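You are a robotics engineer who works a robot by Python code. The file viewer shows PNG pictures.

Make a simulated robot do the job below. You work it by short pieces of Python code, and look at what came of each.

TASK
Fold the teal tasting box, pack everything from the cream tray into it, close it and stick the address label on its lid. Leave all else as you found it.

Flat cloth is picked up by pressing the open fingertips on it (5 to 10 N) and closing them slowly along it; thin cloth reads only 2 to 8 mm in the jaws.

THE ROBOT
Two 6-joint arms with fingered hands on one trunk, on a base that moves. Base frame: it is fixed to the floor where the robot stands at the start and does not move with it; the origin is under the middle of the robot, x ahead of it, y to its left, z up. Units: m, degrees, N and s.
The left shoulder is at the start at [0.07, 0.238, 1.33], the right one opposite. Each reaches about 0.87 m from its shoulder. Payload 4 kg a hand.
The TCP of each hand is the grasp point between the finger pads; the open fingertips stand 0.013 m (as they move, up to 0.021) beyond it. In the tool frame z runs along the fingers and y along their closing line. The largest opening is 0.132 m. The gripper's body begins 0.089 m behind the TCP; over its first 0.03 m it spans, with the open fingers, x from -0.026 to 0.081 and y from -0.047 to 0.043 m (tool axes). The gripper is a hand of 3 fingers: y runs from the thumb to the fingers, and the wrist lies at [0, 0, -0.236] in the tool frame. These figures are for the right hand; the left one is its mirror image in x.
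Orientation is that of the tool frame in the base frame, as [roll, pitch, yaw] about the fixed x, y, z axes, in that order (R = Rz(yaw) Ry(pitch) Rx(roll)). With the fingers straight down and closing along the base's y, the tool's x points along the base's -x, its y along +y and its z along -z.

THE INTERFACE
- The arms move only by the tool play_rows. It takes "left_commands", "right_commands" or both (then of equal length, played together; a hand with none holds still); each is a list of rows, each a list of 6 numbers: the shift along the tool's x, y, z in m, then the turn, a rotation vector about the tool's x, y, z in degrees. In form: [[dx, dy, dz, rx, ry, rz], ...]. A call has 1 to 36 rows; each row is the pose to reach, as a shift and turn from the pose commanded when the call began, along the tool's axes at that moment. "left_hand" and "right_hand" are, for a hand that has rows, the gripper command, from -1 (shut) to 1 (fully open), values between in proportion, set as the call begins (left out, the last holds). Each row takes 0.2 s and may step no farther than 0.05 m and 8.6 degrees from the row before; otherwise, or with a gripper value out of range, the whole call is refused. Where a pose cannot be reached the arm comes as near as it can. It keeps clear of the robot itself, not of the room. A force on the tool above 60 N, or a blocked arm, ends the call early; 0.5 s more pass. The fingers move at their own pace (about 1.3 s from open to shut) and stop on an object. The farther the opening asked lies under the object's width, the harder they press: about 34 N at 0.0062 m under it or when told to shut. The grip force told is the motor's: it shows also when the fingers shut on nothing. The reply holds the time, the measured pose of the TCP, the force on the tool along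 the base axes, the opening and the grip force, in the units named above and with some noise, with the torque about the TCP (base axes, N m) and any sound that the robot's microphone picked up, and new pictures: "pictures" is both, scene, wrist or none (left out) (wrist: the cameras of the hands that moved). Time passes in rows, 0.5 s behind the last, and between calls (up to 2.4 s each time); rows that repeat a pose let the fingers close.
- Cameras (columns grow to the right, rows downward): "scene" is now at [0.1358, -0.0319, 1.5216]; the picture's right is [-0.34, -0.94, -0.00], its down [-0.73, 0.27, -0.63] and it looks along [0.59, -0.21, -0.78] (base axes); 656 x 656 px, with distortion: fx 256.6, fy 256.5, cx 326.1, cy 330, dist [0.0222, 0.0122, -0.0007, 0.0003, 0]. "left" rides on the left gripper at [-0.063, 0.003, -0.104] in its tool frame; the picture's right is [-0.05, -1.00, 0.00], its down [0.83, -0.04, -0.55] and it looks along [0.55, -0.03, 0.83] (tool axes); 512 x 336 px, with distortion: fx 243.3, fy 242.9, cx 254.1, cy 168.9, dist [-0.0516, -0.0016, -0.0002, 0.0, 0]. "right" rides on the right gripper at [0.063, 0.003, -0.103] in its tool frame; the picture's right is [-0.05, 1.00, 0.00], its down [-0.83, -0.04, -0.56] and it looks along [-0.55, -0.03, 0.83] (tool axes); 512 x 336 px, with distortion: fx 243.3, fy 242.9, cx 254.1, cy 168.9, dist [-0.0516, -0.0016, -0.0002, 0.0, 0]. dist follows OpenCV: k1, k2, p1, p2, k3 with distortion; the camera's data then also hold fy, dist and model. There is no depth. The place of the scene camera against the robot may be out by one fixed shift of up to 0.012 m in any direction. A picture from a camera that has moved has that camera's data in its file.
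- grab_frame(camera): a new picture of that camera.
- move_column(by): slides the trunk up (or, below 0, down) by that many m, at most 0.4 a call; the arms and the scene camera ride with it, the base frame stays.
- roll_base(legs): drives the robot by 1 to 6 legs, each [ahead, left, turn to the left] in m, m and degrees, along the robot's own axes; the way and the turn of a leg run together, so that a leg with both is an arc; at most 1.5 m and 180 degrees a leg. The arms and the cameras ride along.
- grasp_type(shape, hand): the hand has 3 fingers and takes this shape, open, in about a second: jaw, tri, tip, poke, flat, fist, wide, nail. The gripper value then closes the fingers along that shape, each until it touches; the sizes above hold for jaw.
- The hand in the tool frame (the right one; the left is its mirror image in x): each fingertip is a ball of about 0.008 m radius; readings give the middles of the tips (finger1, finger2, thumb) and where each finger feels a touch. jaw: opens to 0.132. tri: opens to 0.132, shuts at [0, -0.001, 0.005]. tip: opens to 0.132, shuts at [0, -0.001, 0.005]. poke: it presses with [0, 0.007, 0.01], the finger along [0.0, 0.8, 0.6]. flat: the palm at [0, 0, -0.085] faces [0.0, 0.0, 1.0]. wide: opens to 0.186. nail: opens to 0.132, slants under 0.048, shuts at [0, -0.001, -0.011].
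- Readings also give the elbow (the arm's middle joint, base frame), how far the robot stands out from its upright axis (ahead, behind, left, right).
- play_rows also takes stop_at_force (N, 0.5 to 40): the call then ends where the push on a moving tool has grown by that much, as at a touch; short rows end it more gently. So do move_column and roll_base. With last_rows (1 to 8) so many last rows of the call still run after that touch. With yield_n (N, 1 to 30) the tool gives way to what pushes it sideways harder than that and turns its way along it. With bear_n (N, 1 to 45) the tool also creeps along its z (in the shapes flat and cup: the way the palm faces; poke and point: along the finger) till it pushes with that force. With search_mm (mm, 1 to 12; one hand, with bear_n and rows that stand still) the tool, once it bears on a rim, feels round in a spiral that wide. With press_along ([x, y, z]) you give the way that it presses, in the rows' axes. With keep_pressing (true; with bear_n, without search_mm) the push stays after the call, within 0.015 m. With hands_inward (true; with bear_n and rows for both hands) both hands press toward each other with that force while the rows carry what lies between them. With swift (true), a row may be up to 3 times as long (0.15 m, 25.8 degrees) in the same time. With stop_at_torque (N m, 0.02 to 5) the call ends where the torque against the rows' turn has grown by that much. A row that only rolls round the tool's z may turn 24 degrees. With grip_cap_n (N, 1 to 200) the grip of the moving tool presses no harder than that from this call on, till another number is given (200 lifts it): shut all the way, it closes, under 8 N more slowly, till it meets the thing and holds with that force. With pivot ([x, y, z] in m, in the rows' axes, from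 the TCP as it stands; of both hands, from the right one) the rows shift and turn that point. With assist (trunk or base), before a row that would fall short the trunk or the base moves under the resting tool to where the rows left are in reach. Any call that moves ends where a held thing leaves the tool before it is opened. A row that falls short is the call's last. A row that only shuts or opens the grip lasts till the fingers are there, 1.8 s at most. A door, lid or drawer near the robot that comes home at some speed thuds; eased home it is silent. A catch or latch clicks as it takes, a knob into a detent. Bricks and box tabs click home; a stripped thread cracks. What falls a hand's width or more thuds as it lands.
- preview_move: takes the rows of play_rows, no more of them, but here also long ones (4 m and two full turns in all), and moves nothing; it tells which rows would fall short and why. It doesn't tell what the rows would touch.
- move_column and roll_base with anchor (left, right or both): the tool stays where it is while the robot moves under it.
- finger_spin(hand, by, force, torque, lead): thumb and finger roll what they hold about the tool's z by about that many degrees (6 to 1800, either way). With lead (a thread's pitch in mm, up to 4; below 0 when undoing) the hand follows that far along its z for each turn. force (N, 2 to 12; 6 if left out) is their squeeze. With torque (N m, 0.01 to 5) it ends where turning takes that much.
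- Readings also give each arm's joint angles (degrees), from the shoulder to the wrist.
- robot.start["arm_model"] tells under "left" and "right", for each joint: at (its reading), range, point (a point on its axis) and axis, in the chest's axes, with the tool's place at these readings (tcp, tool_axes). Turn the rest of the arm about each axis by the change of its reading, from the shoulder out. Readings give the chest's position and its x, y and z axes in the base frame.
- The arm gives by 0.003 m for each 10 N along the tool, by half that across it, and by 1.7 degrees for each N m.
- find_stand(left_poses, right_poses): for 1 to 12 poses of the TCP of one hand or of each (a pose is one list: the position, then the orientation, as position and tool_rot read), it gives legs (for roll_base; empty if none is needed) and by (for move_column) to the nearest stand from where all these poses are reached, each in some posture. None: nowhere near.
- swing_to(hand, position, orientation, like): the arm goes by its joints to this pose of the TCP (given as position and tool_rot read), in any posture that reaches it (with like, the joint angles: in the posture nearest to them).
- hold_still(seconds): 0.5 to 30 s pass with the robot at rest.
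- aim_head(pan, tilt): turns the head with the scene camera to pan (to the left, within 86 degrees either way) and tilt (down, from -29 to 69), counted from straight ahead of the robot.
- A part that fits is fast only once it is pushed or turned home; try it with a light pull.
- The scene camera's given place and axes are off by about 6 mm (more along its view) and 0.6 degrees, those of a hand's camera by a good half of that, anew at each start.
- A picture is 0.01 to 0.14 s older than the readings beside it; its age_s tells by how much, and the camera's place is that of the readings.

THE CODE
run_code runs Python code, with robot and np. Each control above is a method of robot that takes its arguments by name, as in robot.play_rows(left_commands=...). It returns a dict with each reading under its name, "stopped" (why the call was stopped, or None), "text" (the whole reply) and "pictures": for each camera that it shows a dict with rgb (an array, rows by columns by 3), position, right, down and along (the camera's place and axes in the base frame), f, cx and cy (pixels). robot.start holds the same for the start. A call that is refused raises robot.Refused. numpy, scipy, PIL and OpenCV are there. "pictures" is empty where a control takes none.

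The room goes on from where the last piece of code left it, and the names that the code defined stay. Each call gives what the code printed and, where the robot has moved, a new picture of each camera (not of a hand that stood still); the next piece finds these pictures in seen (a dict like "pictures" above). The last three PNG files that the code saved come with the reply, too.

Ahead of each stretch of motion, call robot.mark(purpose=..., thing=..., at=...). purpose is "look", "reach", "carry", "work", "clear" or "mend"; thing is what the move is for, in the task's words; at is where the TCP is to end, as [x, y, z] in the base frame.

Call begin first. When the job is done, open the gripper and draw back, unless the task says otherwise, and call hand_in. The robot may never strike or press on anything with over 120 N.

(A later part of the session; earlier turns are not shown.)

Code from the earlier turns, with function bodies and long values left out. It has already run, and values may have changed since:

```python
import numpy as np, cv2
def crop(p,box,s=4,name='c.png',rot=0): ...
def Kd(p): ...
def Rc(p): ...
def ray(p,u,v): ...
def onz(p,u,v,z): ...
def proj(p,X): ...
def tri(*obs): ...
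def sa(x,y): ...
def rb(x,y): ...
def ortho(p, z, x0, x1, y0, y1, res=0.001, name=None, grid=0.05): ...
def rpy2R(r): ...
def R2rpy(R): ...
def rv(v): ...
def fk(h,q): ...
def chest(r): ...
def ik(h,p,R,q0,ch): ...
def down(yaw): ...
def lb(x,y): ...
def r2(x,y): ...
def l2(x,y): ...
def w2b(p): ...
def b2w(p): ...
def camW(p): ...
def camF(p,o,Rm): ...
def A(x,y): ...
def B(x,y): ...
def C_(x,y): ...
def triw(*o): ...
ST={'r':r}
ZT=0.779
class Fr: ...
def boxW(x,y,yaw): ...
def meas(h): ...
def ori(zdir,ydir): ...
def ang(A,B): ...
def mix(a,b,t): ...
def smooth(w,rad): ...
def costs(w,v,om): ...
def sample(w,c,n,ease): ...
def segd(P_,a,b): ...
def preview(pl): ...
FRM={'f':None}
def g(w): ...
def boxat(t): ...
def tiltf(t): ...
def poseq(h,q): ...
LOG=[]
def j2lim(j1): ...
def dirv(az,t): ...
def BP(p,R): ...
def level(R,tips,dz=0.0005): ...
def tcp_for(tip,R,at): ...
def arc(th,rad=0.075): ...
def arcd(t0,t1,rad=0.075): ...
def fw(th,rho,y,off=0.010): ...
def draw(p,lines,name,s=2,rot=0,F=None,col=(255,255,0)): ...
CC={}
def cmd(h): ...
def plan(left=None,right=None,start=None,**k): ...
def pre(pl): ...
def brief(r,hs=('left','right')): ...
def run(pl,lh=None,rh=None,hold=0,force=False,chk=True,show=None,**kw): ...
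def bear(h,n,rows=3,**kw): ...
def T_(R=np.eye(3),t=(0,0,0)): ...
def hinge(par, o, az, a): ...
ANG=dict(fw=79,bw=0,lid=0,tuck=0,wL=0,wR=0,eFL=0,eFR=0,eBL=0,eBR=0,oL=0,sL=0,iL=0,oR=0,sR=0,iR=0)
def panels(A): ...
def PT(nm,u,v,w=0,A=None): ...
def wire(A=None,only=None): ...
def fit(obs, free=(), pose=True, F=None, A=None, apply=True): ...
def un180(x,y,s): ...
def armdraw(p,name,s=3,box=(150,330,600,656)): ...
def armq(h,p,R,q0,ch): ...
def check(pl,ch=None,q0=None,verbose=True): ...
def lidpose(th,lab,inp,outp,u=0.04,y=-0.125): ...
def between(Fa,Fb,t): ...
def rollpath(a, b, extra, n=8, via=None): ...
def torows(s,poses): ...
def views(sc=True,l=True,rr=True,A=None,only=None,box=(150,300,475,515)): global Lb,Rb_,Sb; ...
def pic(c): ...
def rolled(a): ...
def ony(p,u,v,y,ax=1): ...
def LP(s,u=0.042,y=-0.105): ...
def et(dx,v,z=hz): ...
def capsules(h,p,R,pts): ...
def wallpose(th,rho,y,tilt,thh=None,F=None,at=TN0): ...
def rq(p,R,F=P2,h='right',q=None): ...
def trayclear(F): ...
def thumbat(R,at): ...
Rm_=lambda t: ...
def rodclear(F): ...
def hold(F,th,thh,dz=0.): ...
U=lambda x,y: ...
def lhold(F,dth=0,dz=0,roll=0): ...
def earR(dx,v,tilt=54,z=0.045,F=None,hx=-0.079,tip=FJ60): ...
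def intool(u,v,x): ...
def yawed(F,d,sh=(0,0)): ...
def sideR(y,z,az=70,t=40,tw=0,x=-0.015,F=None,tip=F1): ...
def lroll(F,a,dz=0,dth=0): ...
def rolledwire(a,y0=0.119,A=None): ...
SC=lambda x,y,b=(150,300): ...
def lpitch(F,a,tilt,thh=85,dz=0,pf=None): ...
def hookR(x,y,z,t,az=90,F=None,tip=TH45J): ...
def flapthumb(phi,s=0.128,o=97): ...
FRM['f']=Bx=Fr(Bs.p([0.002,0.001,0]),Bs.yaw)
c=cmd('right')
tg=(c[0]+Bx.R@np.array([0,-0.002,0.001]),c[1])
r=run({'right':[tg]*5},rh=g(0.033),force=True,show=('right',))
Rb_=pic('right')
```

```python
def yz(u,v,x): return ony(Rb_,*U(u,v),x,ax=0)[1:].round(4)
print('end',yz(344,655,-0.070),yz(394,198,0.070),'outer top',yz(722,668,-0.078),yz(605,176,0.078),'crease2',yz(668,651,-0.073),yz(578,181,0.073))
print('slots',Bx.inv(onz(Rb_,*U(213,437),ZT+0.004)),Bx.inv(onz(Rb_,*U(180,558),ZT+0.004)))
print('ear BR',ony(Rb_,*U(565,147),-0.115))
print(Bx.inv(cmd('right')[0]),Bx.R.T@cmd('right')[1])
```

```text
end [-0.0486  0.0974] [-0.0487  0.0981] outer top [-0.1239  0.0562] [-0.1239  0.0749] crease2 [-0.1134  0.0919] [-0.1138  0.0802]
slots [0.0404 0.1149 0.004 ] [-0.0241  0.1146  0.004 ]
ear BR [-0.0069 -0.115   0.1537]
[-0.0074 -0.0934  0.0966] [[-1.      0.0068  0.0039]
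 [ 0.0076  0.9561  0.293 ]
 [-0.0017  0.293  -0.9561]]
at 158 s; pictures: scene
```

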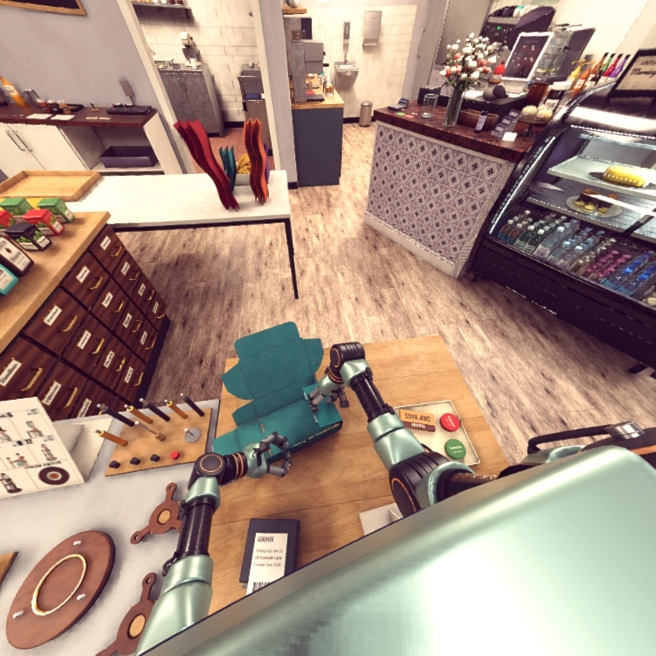

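```python
def fj(w): return np.array([0,w/2+0.008,0.0052])
def fR(y,z,t,w,x=-0.008): return hookR(x,y,z,t,90,tip=fj(w))
c=cmd('right');tg=fR(-0.066,0.113,13,0.035)
robot.mark(purpose='work',thing='right inner wall of the teal tasting box',at=fR(-0.058,0.086,14,0.066)[0].tolist())
r=run({'right':[mix(c,tg,0.6),tg]},force=True);print(r['right_fingertips'])
Rb_=pic('right');crop(Rb_,(0,0,512,336),2,'b.png',180)
```

```text
right p [-0.0069 -0.0926  0.1121] F [-1.1  0.5  0.7] w 0.0338 g 0.0 tips [[-0.0185, -0.0673, 0.1131], [0.0049, -0.0679, 0.1125], [-0.0072, -0.1182, 0.1025]]
   touch [[-0.0134, -0.066, 0.1041], [0.0059, -0.067, 0.1044], None]
   stops so far : 1, the hardest at 61 N
[[0.0116, 0.0247, 0.005], [-0.0118, 0.0241, 0.0053], [0.0001, -0.0272, 0.0033]]
at 160 s; pictures: scene, right, b.png
```

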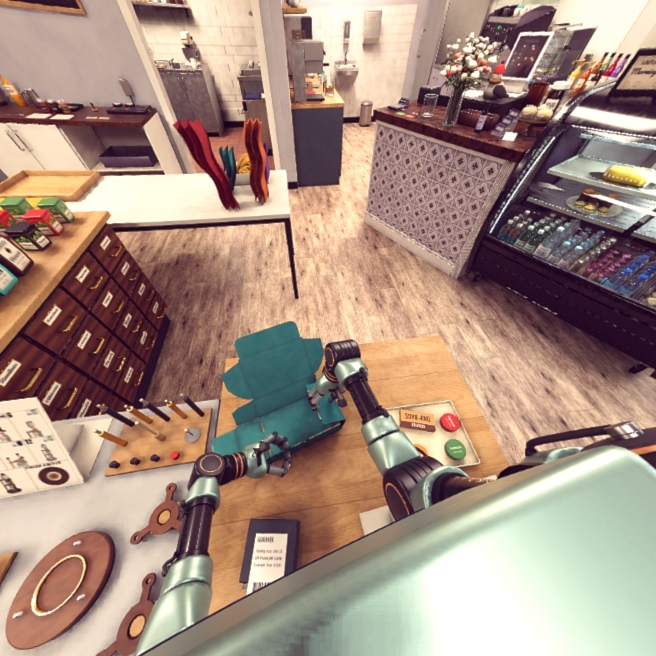

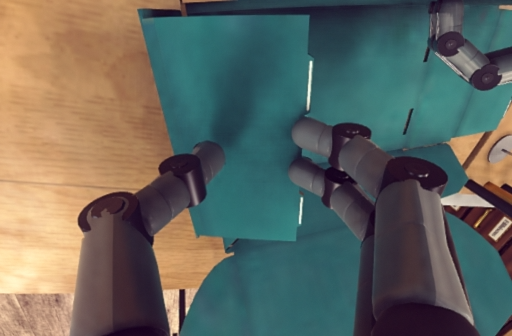

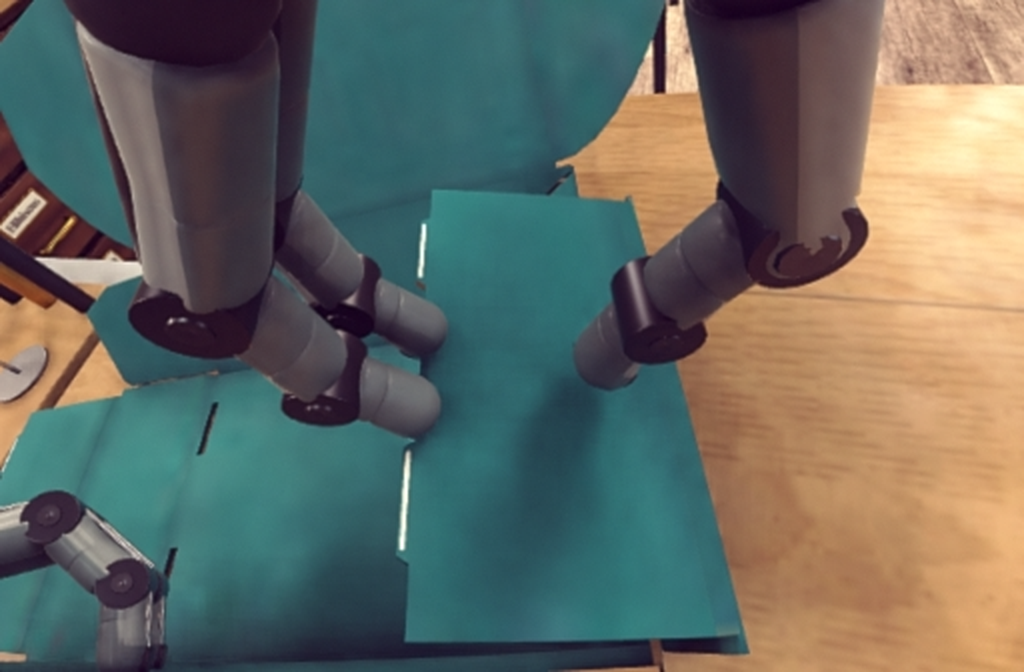

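```python
print('end',yz(405,641,-0.070),yz(432,190,0.070),'outer top',yz(746,652,-0.078),yz(630,197,0.078))
Rb_=pic('right');crop(Rb_,(0,0,512,336),2,'b.png',180)
Lb=pic('left');crop(Lb,(0,0,512,336),2,'a.png',180)
Sb=pic('scene');crop(Sb,(260,350,390,460),8,'c.png')
```

```text
end [-0.0829  0.1507] [-0.0631  0.1055] outer top [-0.1431  0.0117] [-0.1345  0.0746]
at 160 s; pictures: b.png, a.png, c.png
```

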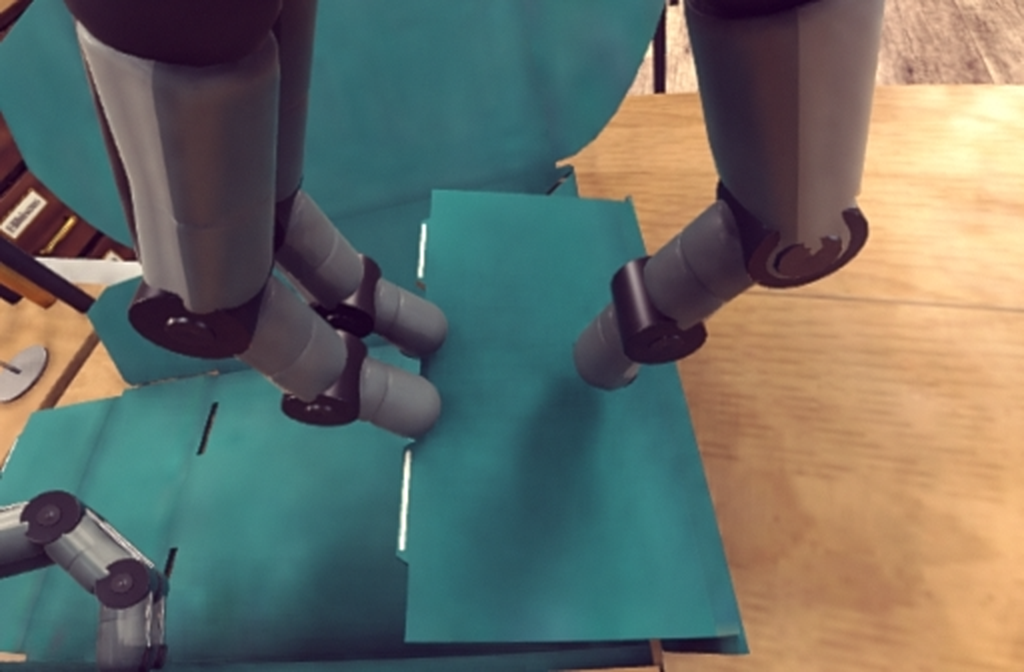

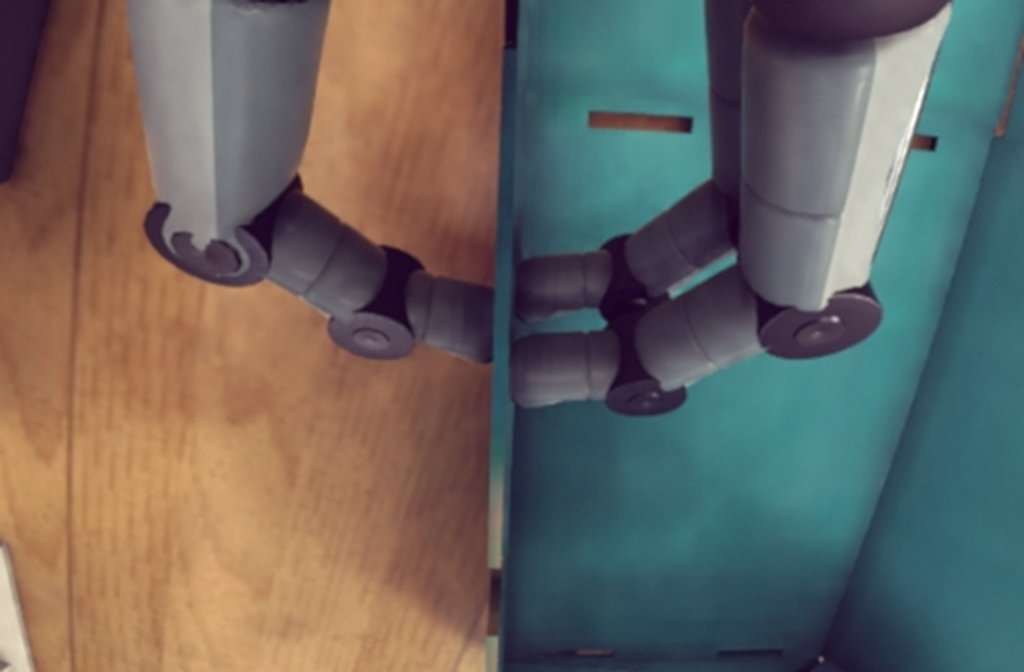

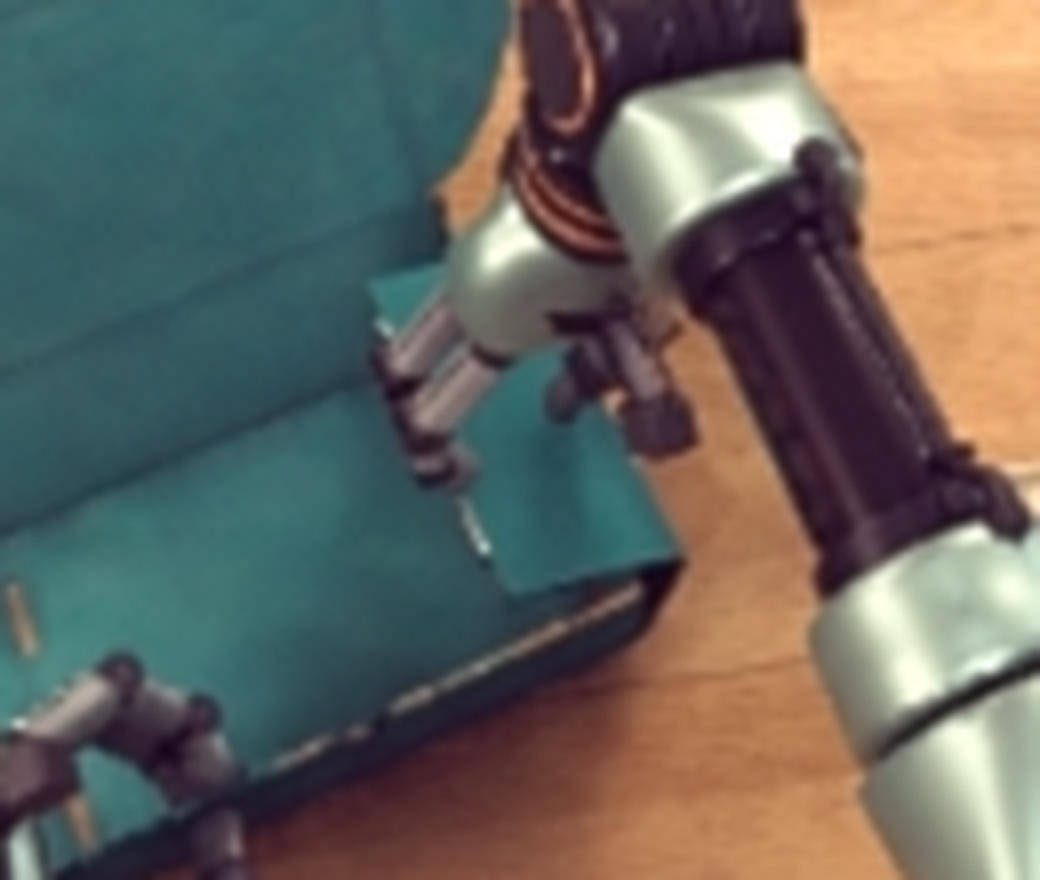

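```python
wr=[fR(-0.085,0.122,22,0.034),fR(-0.108,0.126,33,0.034)]
robot.mark(purpose='mend',thing='right inner wall of the teal tasting box',at=wr[-1][0].tolist())
r=run(plan(right=wr,v=0.016,om=6,rad=0.005),force=True)
Rb_=pic('right');crop(Rb_,(0,0,512,336),2,'b.png',180)
Sb=pic('scene');crop(Sb,(260,350,390,460),8,'c.png')
```

```text
right p [-0.0081 -0.1324  0.1174] F [-0.3  0.1  0.6] w 0.0327 g 0.1 tips [[-0.0203, -0.1094, 0.1249], [0.0039, -0.1082, 0.1262], [-0.0081, -0.1534, 0.0998]]
   stops so far : 1, the hardest at 61 N
at 162 s; pictures: scene, right, b.png, c.png
```

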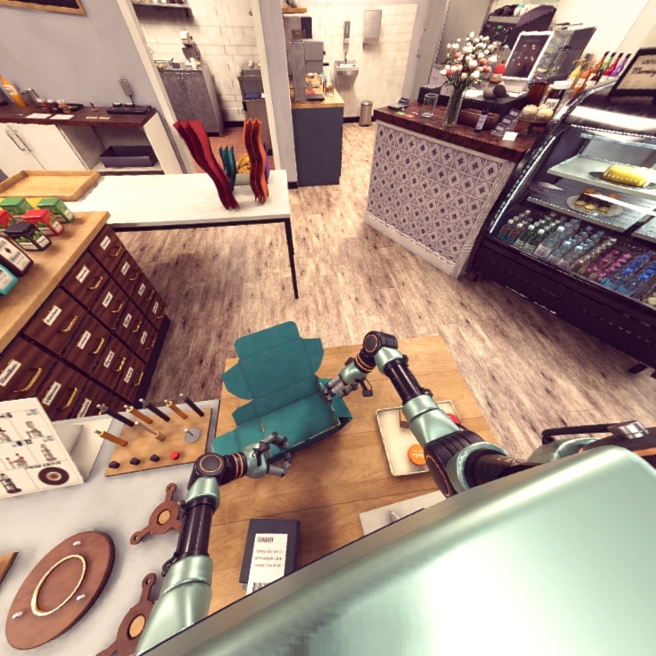

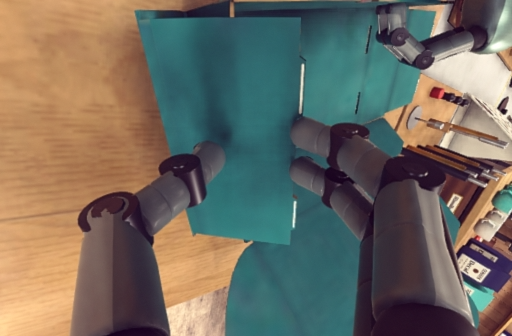

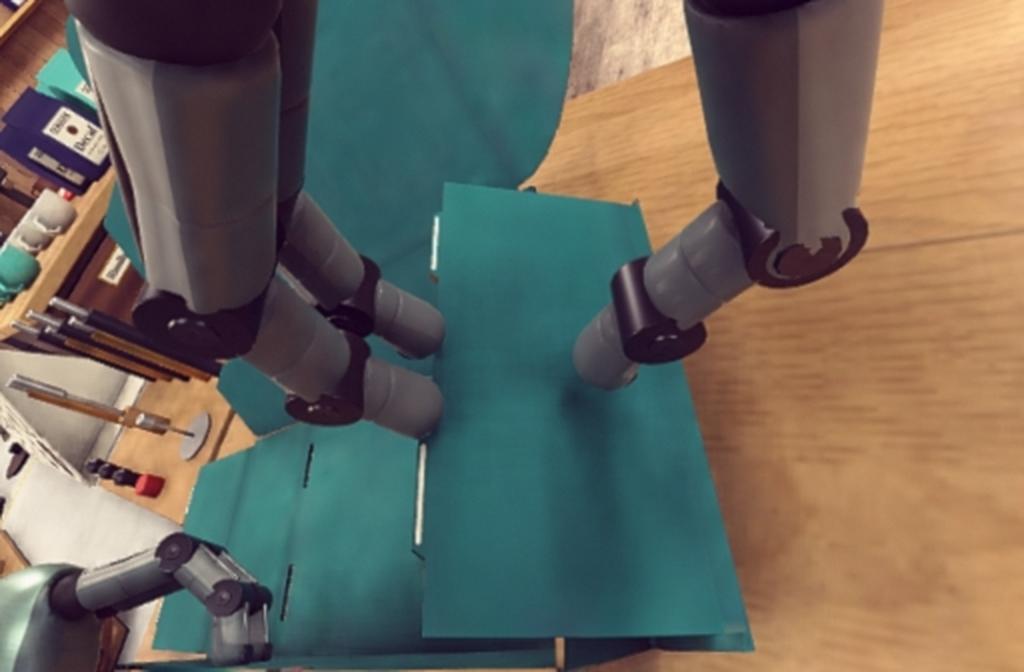

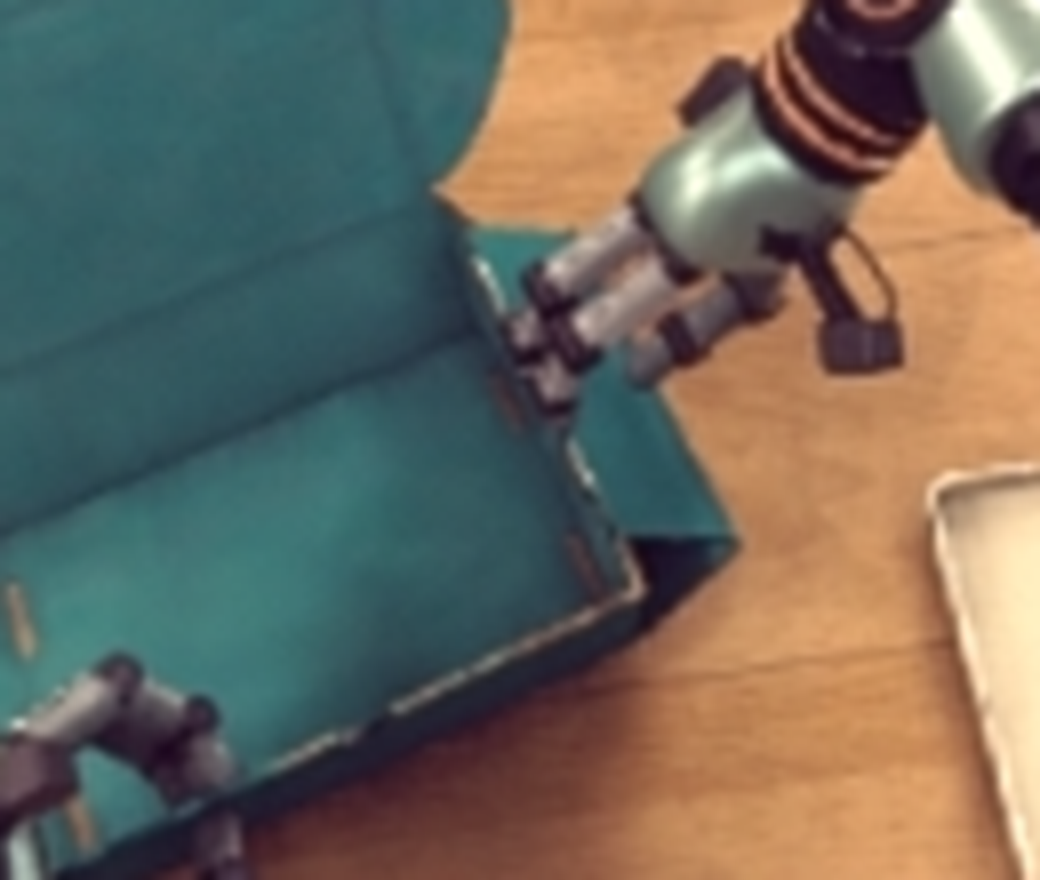

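```python
print('end',yz(444,182,0.070),'outer top',yz(638,201,0.078))
b8=lambda x,y:(260+(x+.5)/8-.5,350+(y+.5)/8-.5)
for nm,a,b in(('front end',(422,637),(630,537)),('front top',(754,651),(738,545))):
    X,e=tri((Rb_,*U(*a)),(Sb,*b8(*b)));print(nm,Bx.inv(X),e)
```

```text
end [-0.1073  0.1209] outer top [-0.1601  0.0639]
front end [-0.0708 -0.112   0.1253] [0.002, 0.002]
front top [-0.0758 -0.1601  0.0692] [0.0001, 0.0001]
at 162 s; pictures: none, as the robot has not moved
```

```python
FRM['f']=Bx=Fr(Bx.p([0,0.0015,0]),Bx.yaw)
def tj(w): return np.array([0,-w/2-0.009,0.0044])
def oth(o,s): t=np.radians(o);return -0.119-s*np.cos(t)-0.009*np.sin(t),0.003+s*np.sin(t)-0.009*np.cos(t)
W5=0.055
kp=[(-0.166,0.104,39),(-0.181,0.086,47),(-0.181,0.06,56),(-0.168,0.045,61),(*oth(66,0.058),54),(*oth(78,0.058),43),(*oth(90,0.056),30),(-0.1275,0.047,15)]
wr=[hookR(-0.008,y,z,t,90,tip=tj(W5)) for y,z,t in kp]
pl=plan(right=wr,v=0.018,om=6.5,rad=0.004);check(pl)
for p,R in pl['right']: print(Bx.inv(p+R@tj(W5))[1:].round(3),Bx.inv(p+R@fj(W5))[1:].round(3),end=' | ')
print()
robot.mark(purpose='work',thing='right side wall of the teal tasting box',at=wr[-1][0].tolist())
r=run(pl,rh=g(W5),show=('left','right'),force=True)
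ANG.update(oR=90,sR=57,iR=57,fw=88,eFR=90,eBR=90,bw=75)
views(box=(150,300,475,530))
```

```text
right 13 rows ikerr 0.009 card 0.043 rods 0.374 q [ 10.  -6.   0.  70.   9. -81. -96.] j2margin 3 j4min 11 |j5|max 68 |j6| 81-90 |j7|max 138
[-0.164  0.1  ] [-0.106  0.142] | [-0.173  0.096] [-0.119  0.144] | [-0.181  0.081] [-0.133  0.135] | [-0.181  0.063] [-0.139  0.121] | [-0.169  0.047] [-0.133  0.109] | [-0.155  0.051] [-0.114  0.11 ] | [-0.146  0.054] [-0.099  0.109] | [-0.14   0.057] [-0.087  0.106] | [-0.134  0.058] [-0.076  0.101] | [-0.129  0.058] [-0.067  0.094] | [-0.128  0.054] [-0.062  0.083] | [-0.128  0.049] [-0.059  0.07 ] | [-0.127  0.047] [-0.058  0.065] | 
left p [-0.0744  0.0507  0.0496] F [0.  0.9 2.8] w 0.0 g 29.7 tips [[-0.0712, 0.0533, 0.0662], [-0.0708, 0.0666, 0.047], [-0.0849, 0.0601, 0.0563]]
   touch [[-0.076, 0.0512, 0.0633], [-0.0755, 0.0635, 0.044], [-0.0794, 0.0579, 0.0566]]
right p [-0.007  -0.1601  0.0852] F [-0.  -0.8  0.4] w 0.0556 g 0.0 tips [[-0.0193, -0.1376, 0.1126], [0.0055, -0.1368, 0.113], [-0.0072, -0.1762, 0.0521]]
   touch [None, None, [-0.0064, -0.17, 0.0568]]
   right hand out of reach, approached as far as the arm can : row 5 (row 5: the arm is stretched; short by 0.007 m and 2.0 degrees)
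   stops so far : 1, the hardest at 61 N
at 163 s; pictures: scene, right, a.png, b.png, c.png
```

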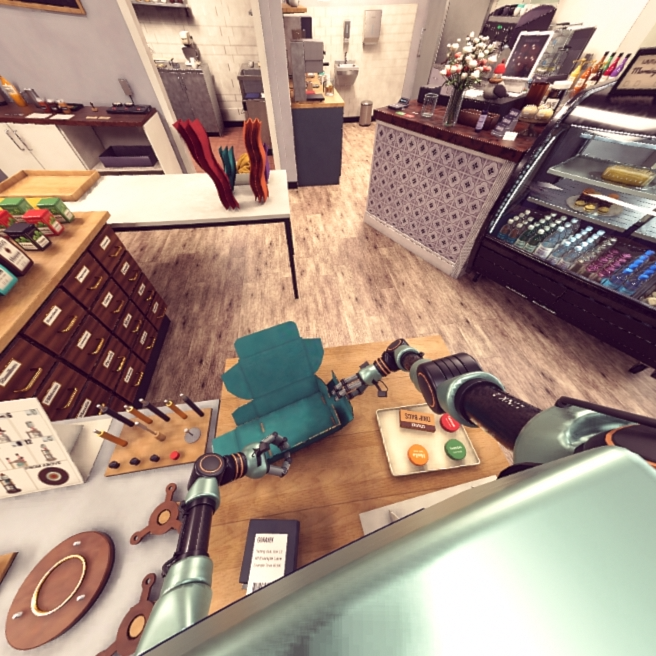

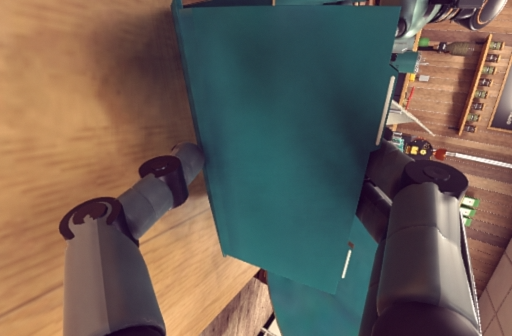

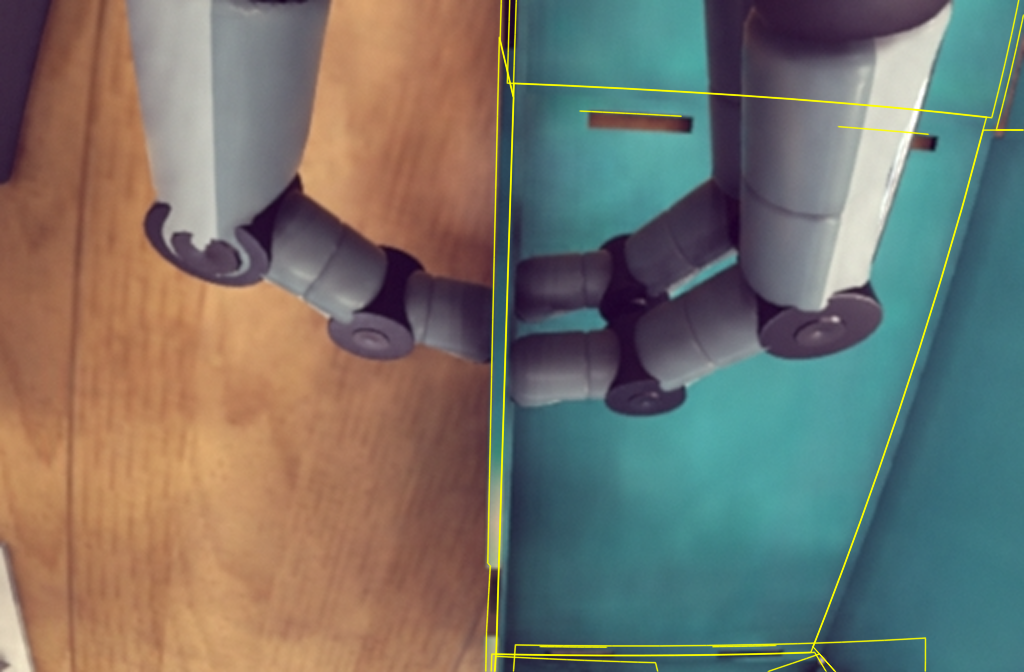

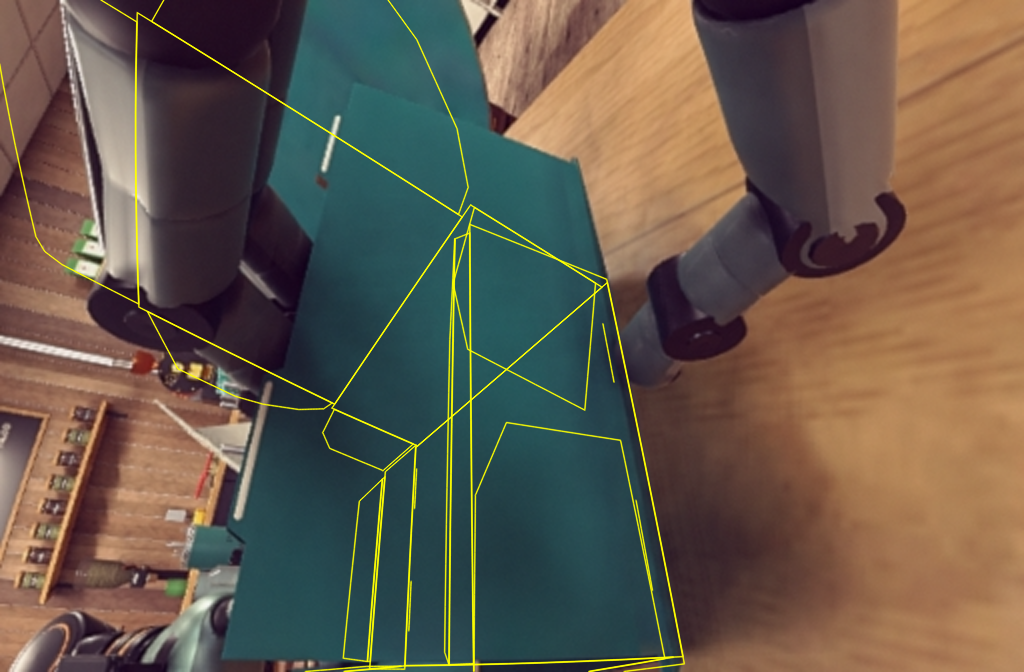

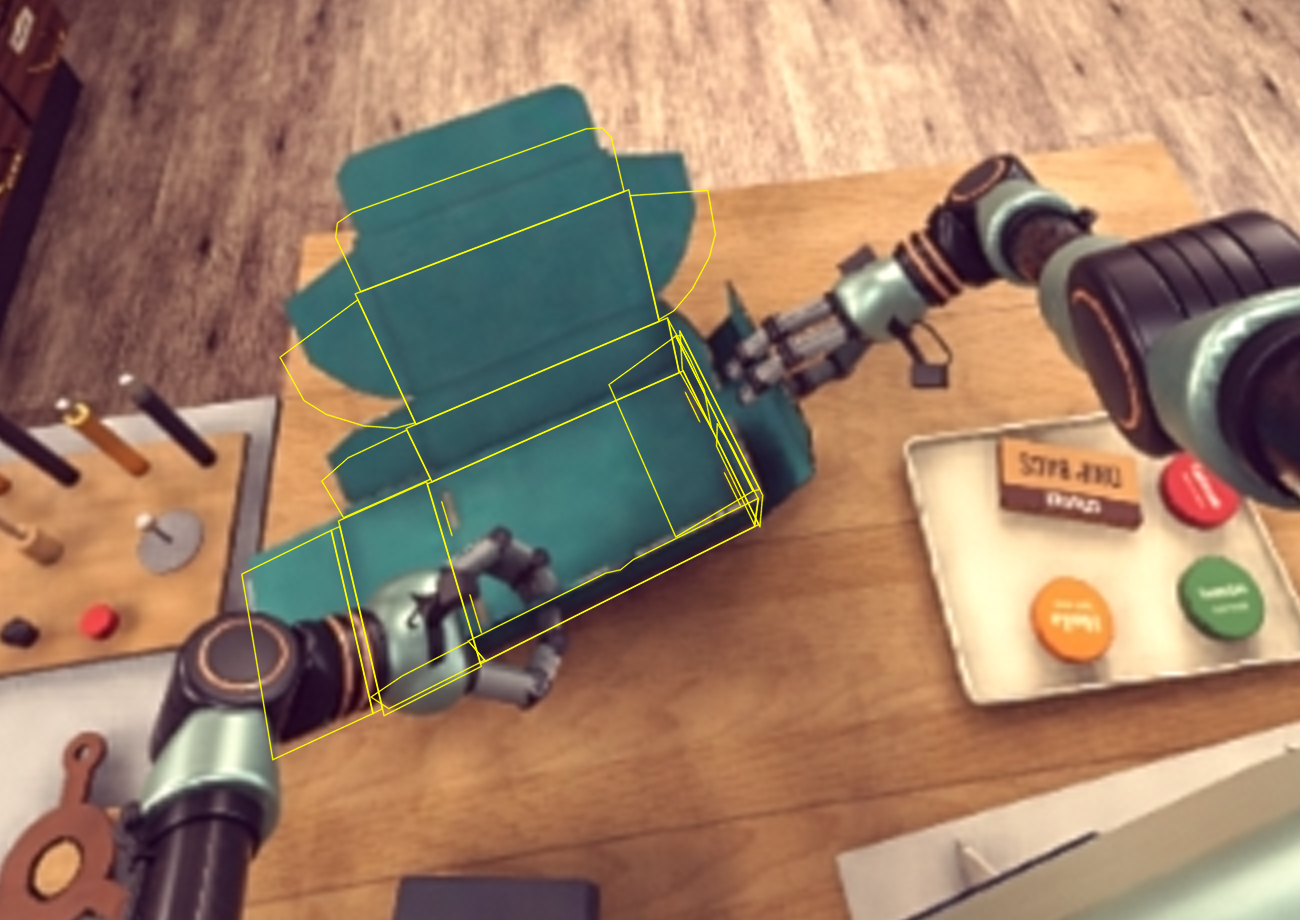

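```python
print('end',yz(352,84,0.070),'outer top',yz(576,158,0.078))
print(Bx.inv(cmd('right')[0]),Bx.inv(meas('right')[0]))
obs=[(Rb_,U(352,84),'iR',(0.071,0.070)),(Rb_,U(576,158),'oR',(0.074,0.078)),(Sb,SC(729,282),'iR',(0.071,0.070))]
ANG.update(oR=52,sR=27,iR=27,bw=62,eBR=80,eFR=80)
fit(obs,free=('oR','sR'),pose=False)
views(l=False,box=(150,300,475,530))
```

```text
end [-0.1588  0.1367] outer top [-0.1664  0.0585]
[-0.0079 -0.1586  0.0866] [-0.007  -0.1601  0.0852]
shift [0. 0.] dyaw 0.0 {'oR': np.float64(49.8), 'sR': np.float64(21.3)} res px [0.6 0.9 0.8] W [0.4839 0.0648] 17.4
at 163 s; pictures: scene, b.png, c.png
```

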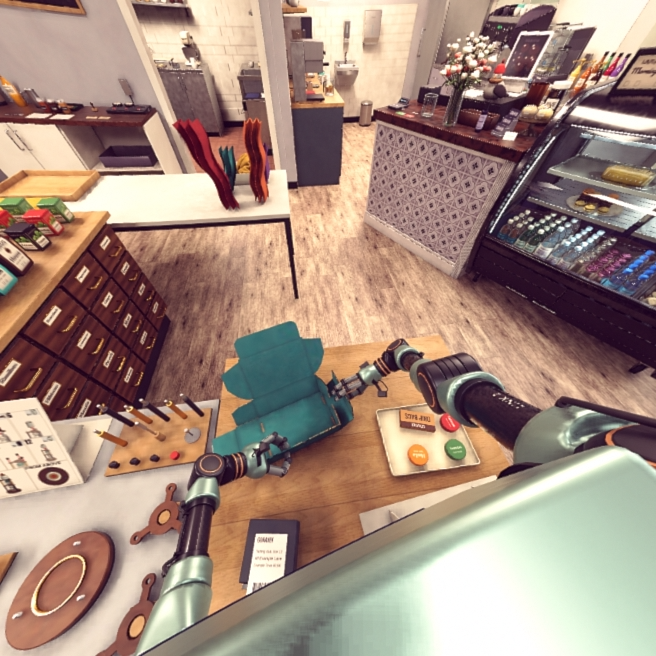

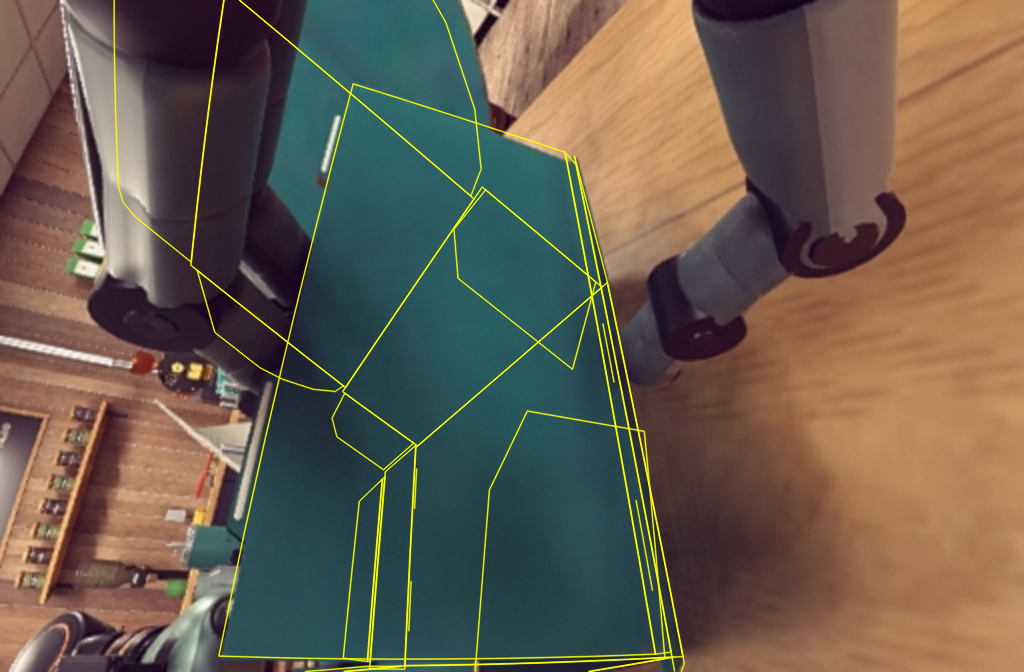

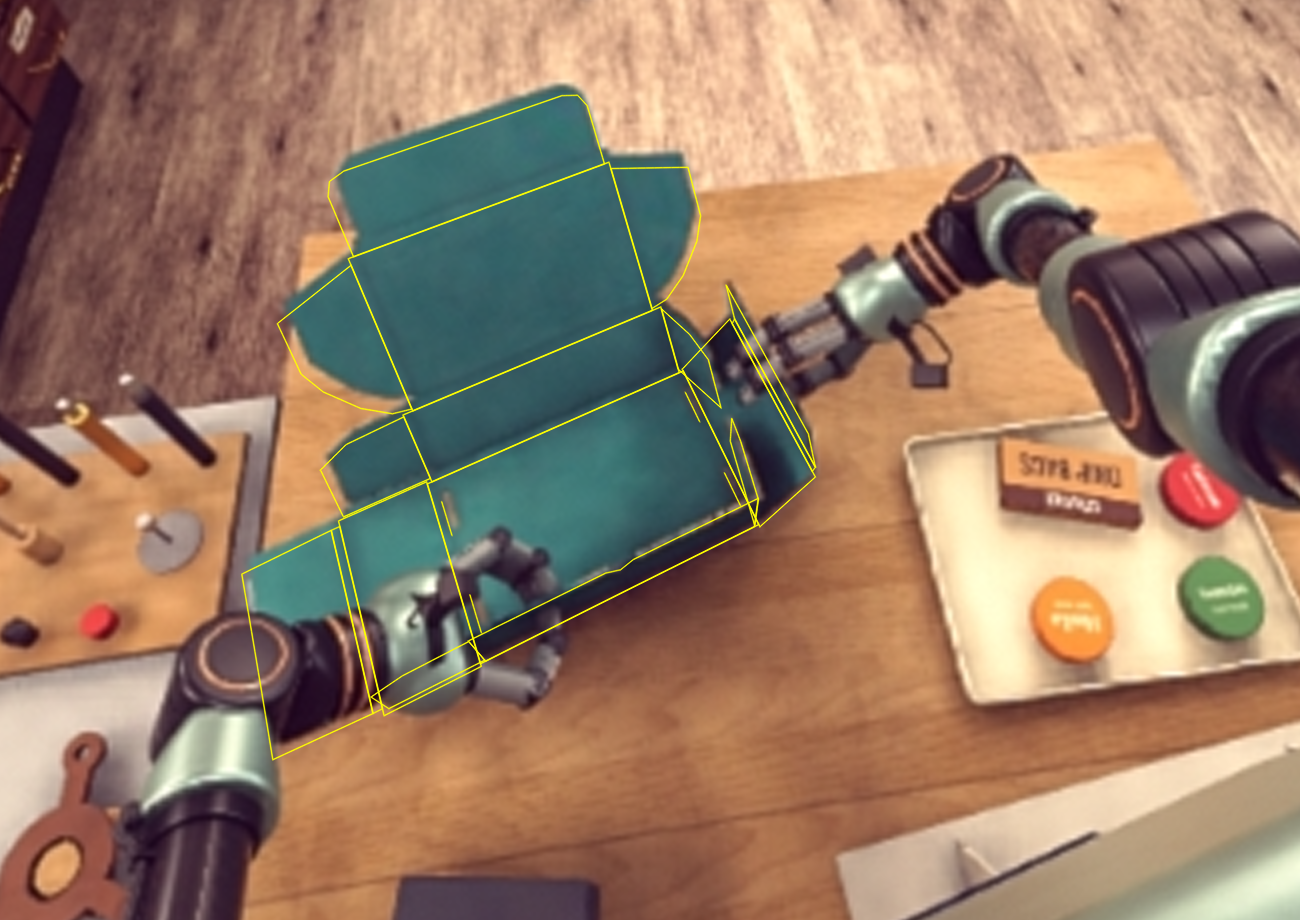

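```python
def run(pl,lh=None,rh=None,hold=0,force=False,chk=True,show=None,short_ok=False,**kw):
    if chk:
        c=check(pl,verbose=False)
        for h in pl:
            if c[h+'_card']<0.012 or c[h+'_rod']<0.005: raise RuntimeError('clearance %s card %.3f rod %.3f'%(h,c[h+'_card'],c[h+'_rod']))
    bad=pre(pl)
    if bad and not short_ok: raise RuntimeError(str(bad))
    a={h+'_commands':torows(cmd(h),ps+[ps[-1]]*hold) for h,ps in pl.items()}
    if lh is not None: a['left_hand']=lh
    if rh is not None: a['right_hand']=rh
    r=robot.play_rows(**a,**kw);ST['r']=r;LOG.append(r['text'])
    brief(r,show or tuple(pl.keys()))
    odd=r.get('stopped') or any('out of reach' in k for k in r)
    if not odd and not any(k in kw for k in('bear_n','yield_n','assist','pivot')):
        for h,ps in pl.items(): CC[(h,r['time'])]=ps[-1]
    if odd and 'stop_at_force' not in kw and not force: raise RuntimeError('unexpected stop / short')
    return r
WW=0.10
kp=[(-0.168,0.044,57),(*oth(62,0.06),57),(*oth(77,0.06),58),(*oth(91,0.06),61)]
wr=[hookR(-0.008,y,z,t,90,tip=tj(WW)) for y,z,t in kp]
cL=cmd('left');print(Bx.inv(cL[0]),Bx.inv(meas('left')[0]))
pl=plan(right=wr,left=[(cL[0]-[0,0,0.0025],cL[1])],v=0.014,om=6,rad=0.004);check(pl)
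robot.mark(purpose='work',thing='right side wall of the teal tasting box',at=wr[-1][0].tolist())
r=run(pl,rh=g(WW))
ANG.update(oR=91,sR=24,iR=24,eFR=90,eBR=90)
views(l=False,box=(150,300,475,530))
```

```text
[-0.0737  0.05    0.0491] [-0.0744  0.0507  0.0496]
left 6 rows ikerr 0.000 card 0.295 rods 0.212 q [ -3.  -5.   0.  66.  54. -66. -21.] j2margin 5 j4min 66 |j5|max 54 |j6| 66-67 |j7|max 21
right 6 rows ikerr 0.000 card 0.098 rods 0.382 q [  20.   10.    0.   43.   69.  -89. -119.] j2margin 20 j4min 22 |j5|max 69 |j6| 86-89 |j7|max 131
left p [-0.0742  0.0505  0.0495] F [-1.   1.8 10.2] w 0.0 g 29.8 tips [[-0.0711, 0.0531, 0.0661], [-0.0707, 0.0664, 0.0468], [-0.0847, 0.0599, 0.0562]]
   touch [[-0.0759, 0.0489, 0.0619], [-0.0754, 0.0634, 0.0434], [-0.0786, 0.0572, 0.0541]]
right p [-0.0079 -0.1045  0.1167] F [ 0.6 -2.2 -0.8] w 0.1012 g 0.1 tips [[-0.0194, -0.072, 0.1655], [0.0041, -0.0722, 0.1631], [-0.0078, -0.1305, 0.0625]]
   touch [None, None, [-0.0082, -0.1223, 0.0614]]
   stops so far : 1, the hardest at 61 N
at 165 s; pictures: scene, right, b.png, c.png
```

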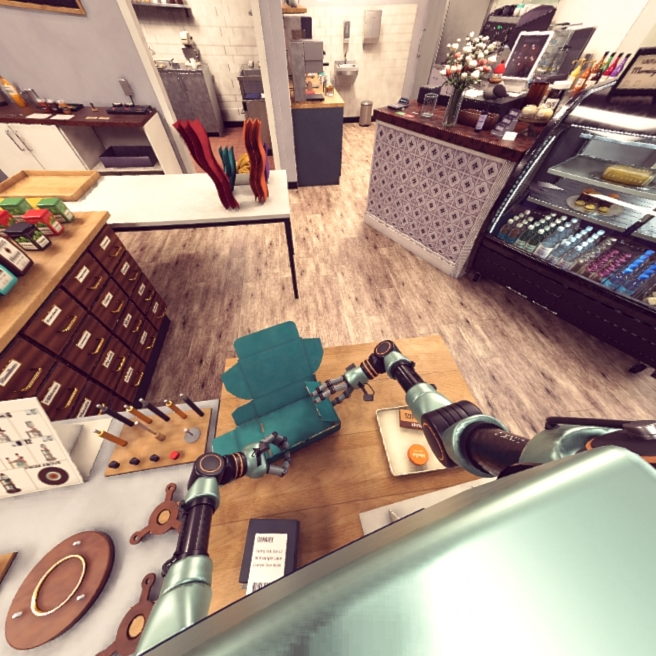

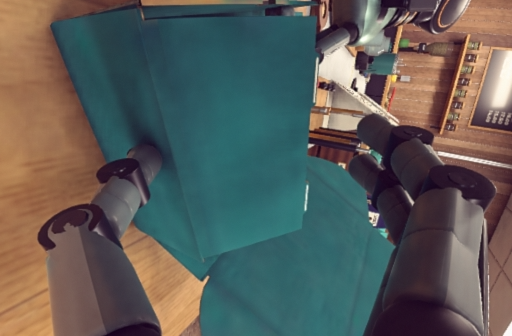

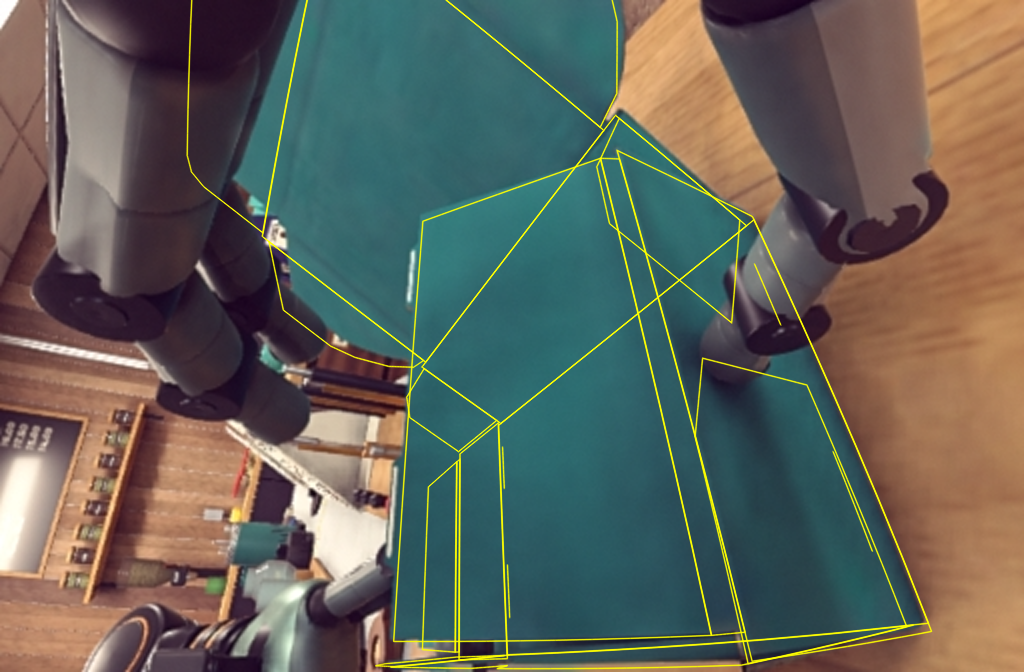

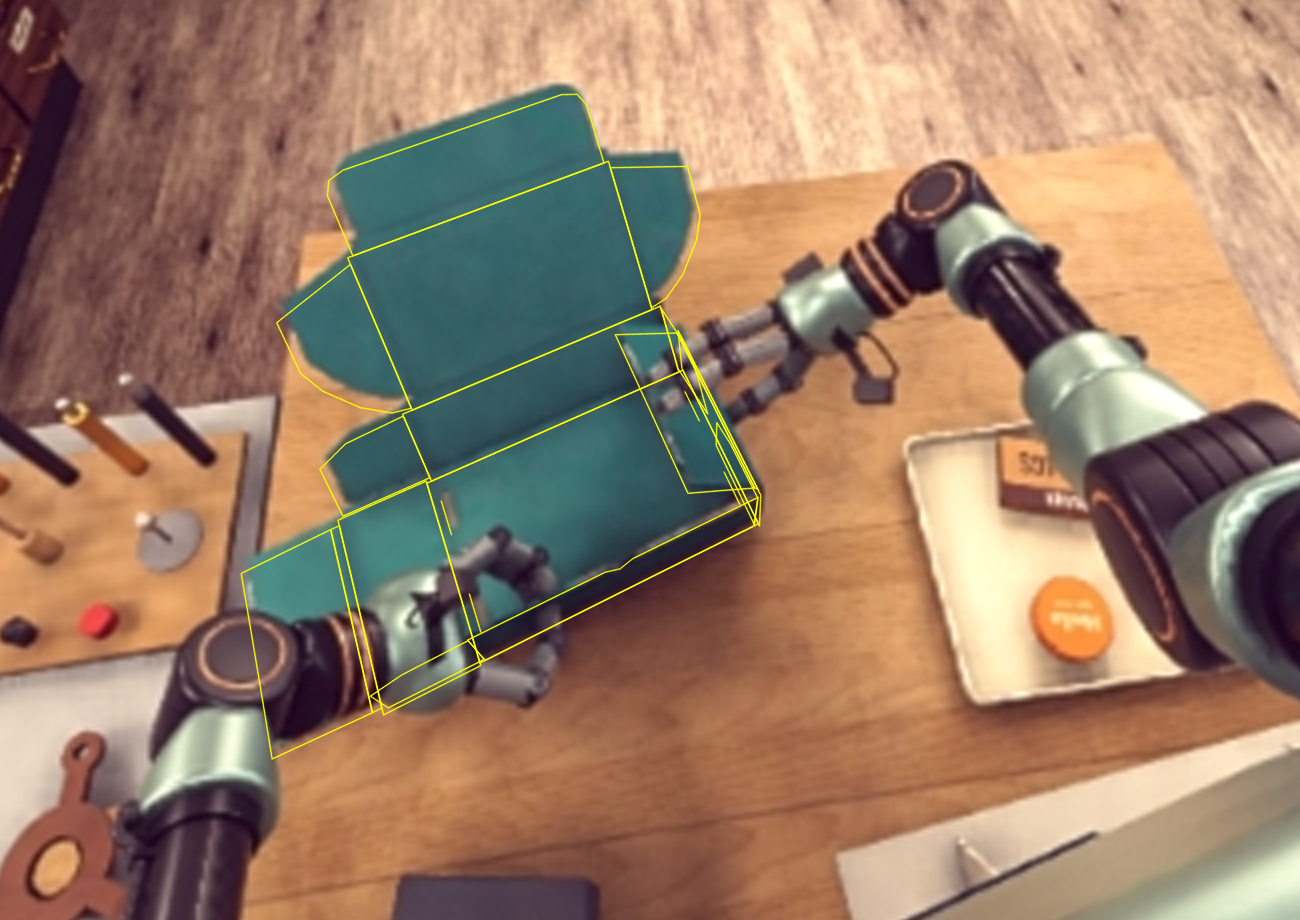

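```python
tg=hookR(-0.008,-0.1255,0.055,65,90,tip=tj(W5));c=cmd('right')
pl={'right':[mix(c,tg,0.55),tg,tg]};check(pl)
robot.mark(purpose='work',thing='right inner wall of the teal tasting box',at=tg[0].tolist())
r=run(pl,rh=g(W5),force=True);print(r['right_fingertips'])
views(l=False,sc=False)
```

```text
right 3 rows ikerr 0.005 card 0.128 rods 0.388 q [  34.   11.    0.   11.   71.  -85. -137.] j2margin 22 j4min 11 |j5|max 71 |j6| 85-88 |j7|max 137
Traceback (most recent call last):
  File "code111", line 4, in <module>
    r=run(pl,rh=g(W5),force=True);print(r['right_fingertips'])
  File "code110", line 7, in run
    if bad and not short_ok: raise RuntimeError(str(bad))
                             ^^^^^^^^^^^^^^^^^^^^^^^^^^^^
RuntimeError: ['right hand would fall short: row 2, 3 (row 2: the arm is stretched; short by 0.006 m and 1.0 degrees; the last pose is in reach with the trunk moved by -0.1 m; with assist the robot looks for a place from which the rows are in reach)']
at 165 s; pictures: scene
```

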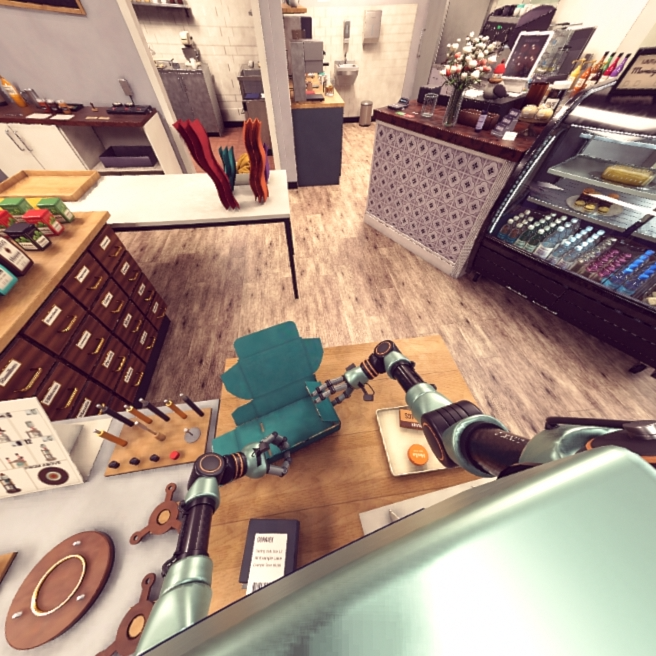

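```python
tg=hookR(-0.008,-0.125,0.057,62,86,tip=tj(W5));c=cmd('right')
pl={'right':[mix(c,tg,0.55),tg,tg]};check(pl)
robot.mark(purpose='work',thing='right inner wall of the teal tasting box',at=tg[0].tolist())
r=run(pl,rh=g(W5),force=True);print(r['right_fingertips'])
views(l=False,sc=False)
```

```text
right 3 rows ikerr 0.000 card 0.102 rods 0.386 q [  23.   11.    0.   32.   72.  -84. -125.] j2margin 20 j4min 32 |j5|max 72 |j6| 84-86 |j7|max 125
right p [-0.0078 -0.1135  0.0906] F [ 0.2 -2.9 -0.4] w 0.0636 g 14.8 tips [[-0.0179, -0.0904, 0.1218], [0.0059, -0.0914, 0.1199], [-0.0095, -0.1303, 0.0501]]
   touch [None, None, [-0.0094, -0.1222, 0.0505]]
   stops so far : 1, the hardest at 61 N
[[0.0118, 0.038, 0.0049], [-0.0121, 0.0367, 0.0063], [0.0005, -0.0437, 0.0043]]
at 166 s; pictures: scene, right, b.png
```

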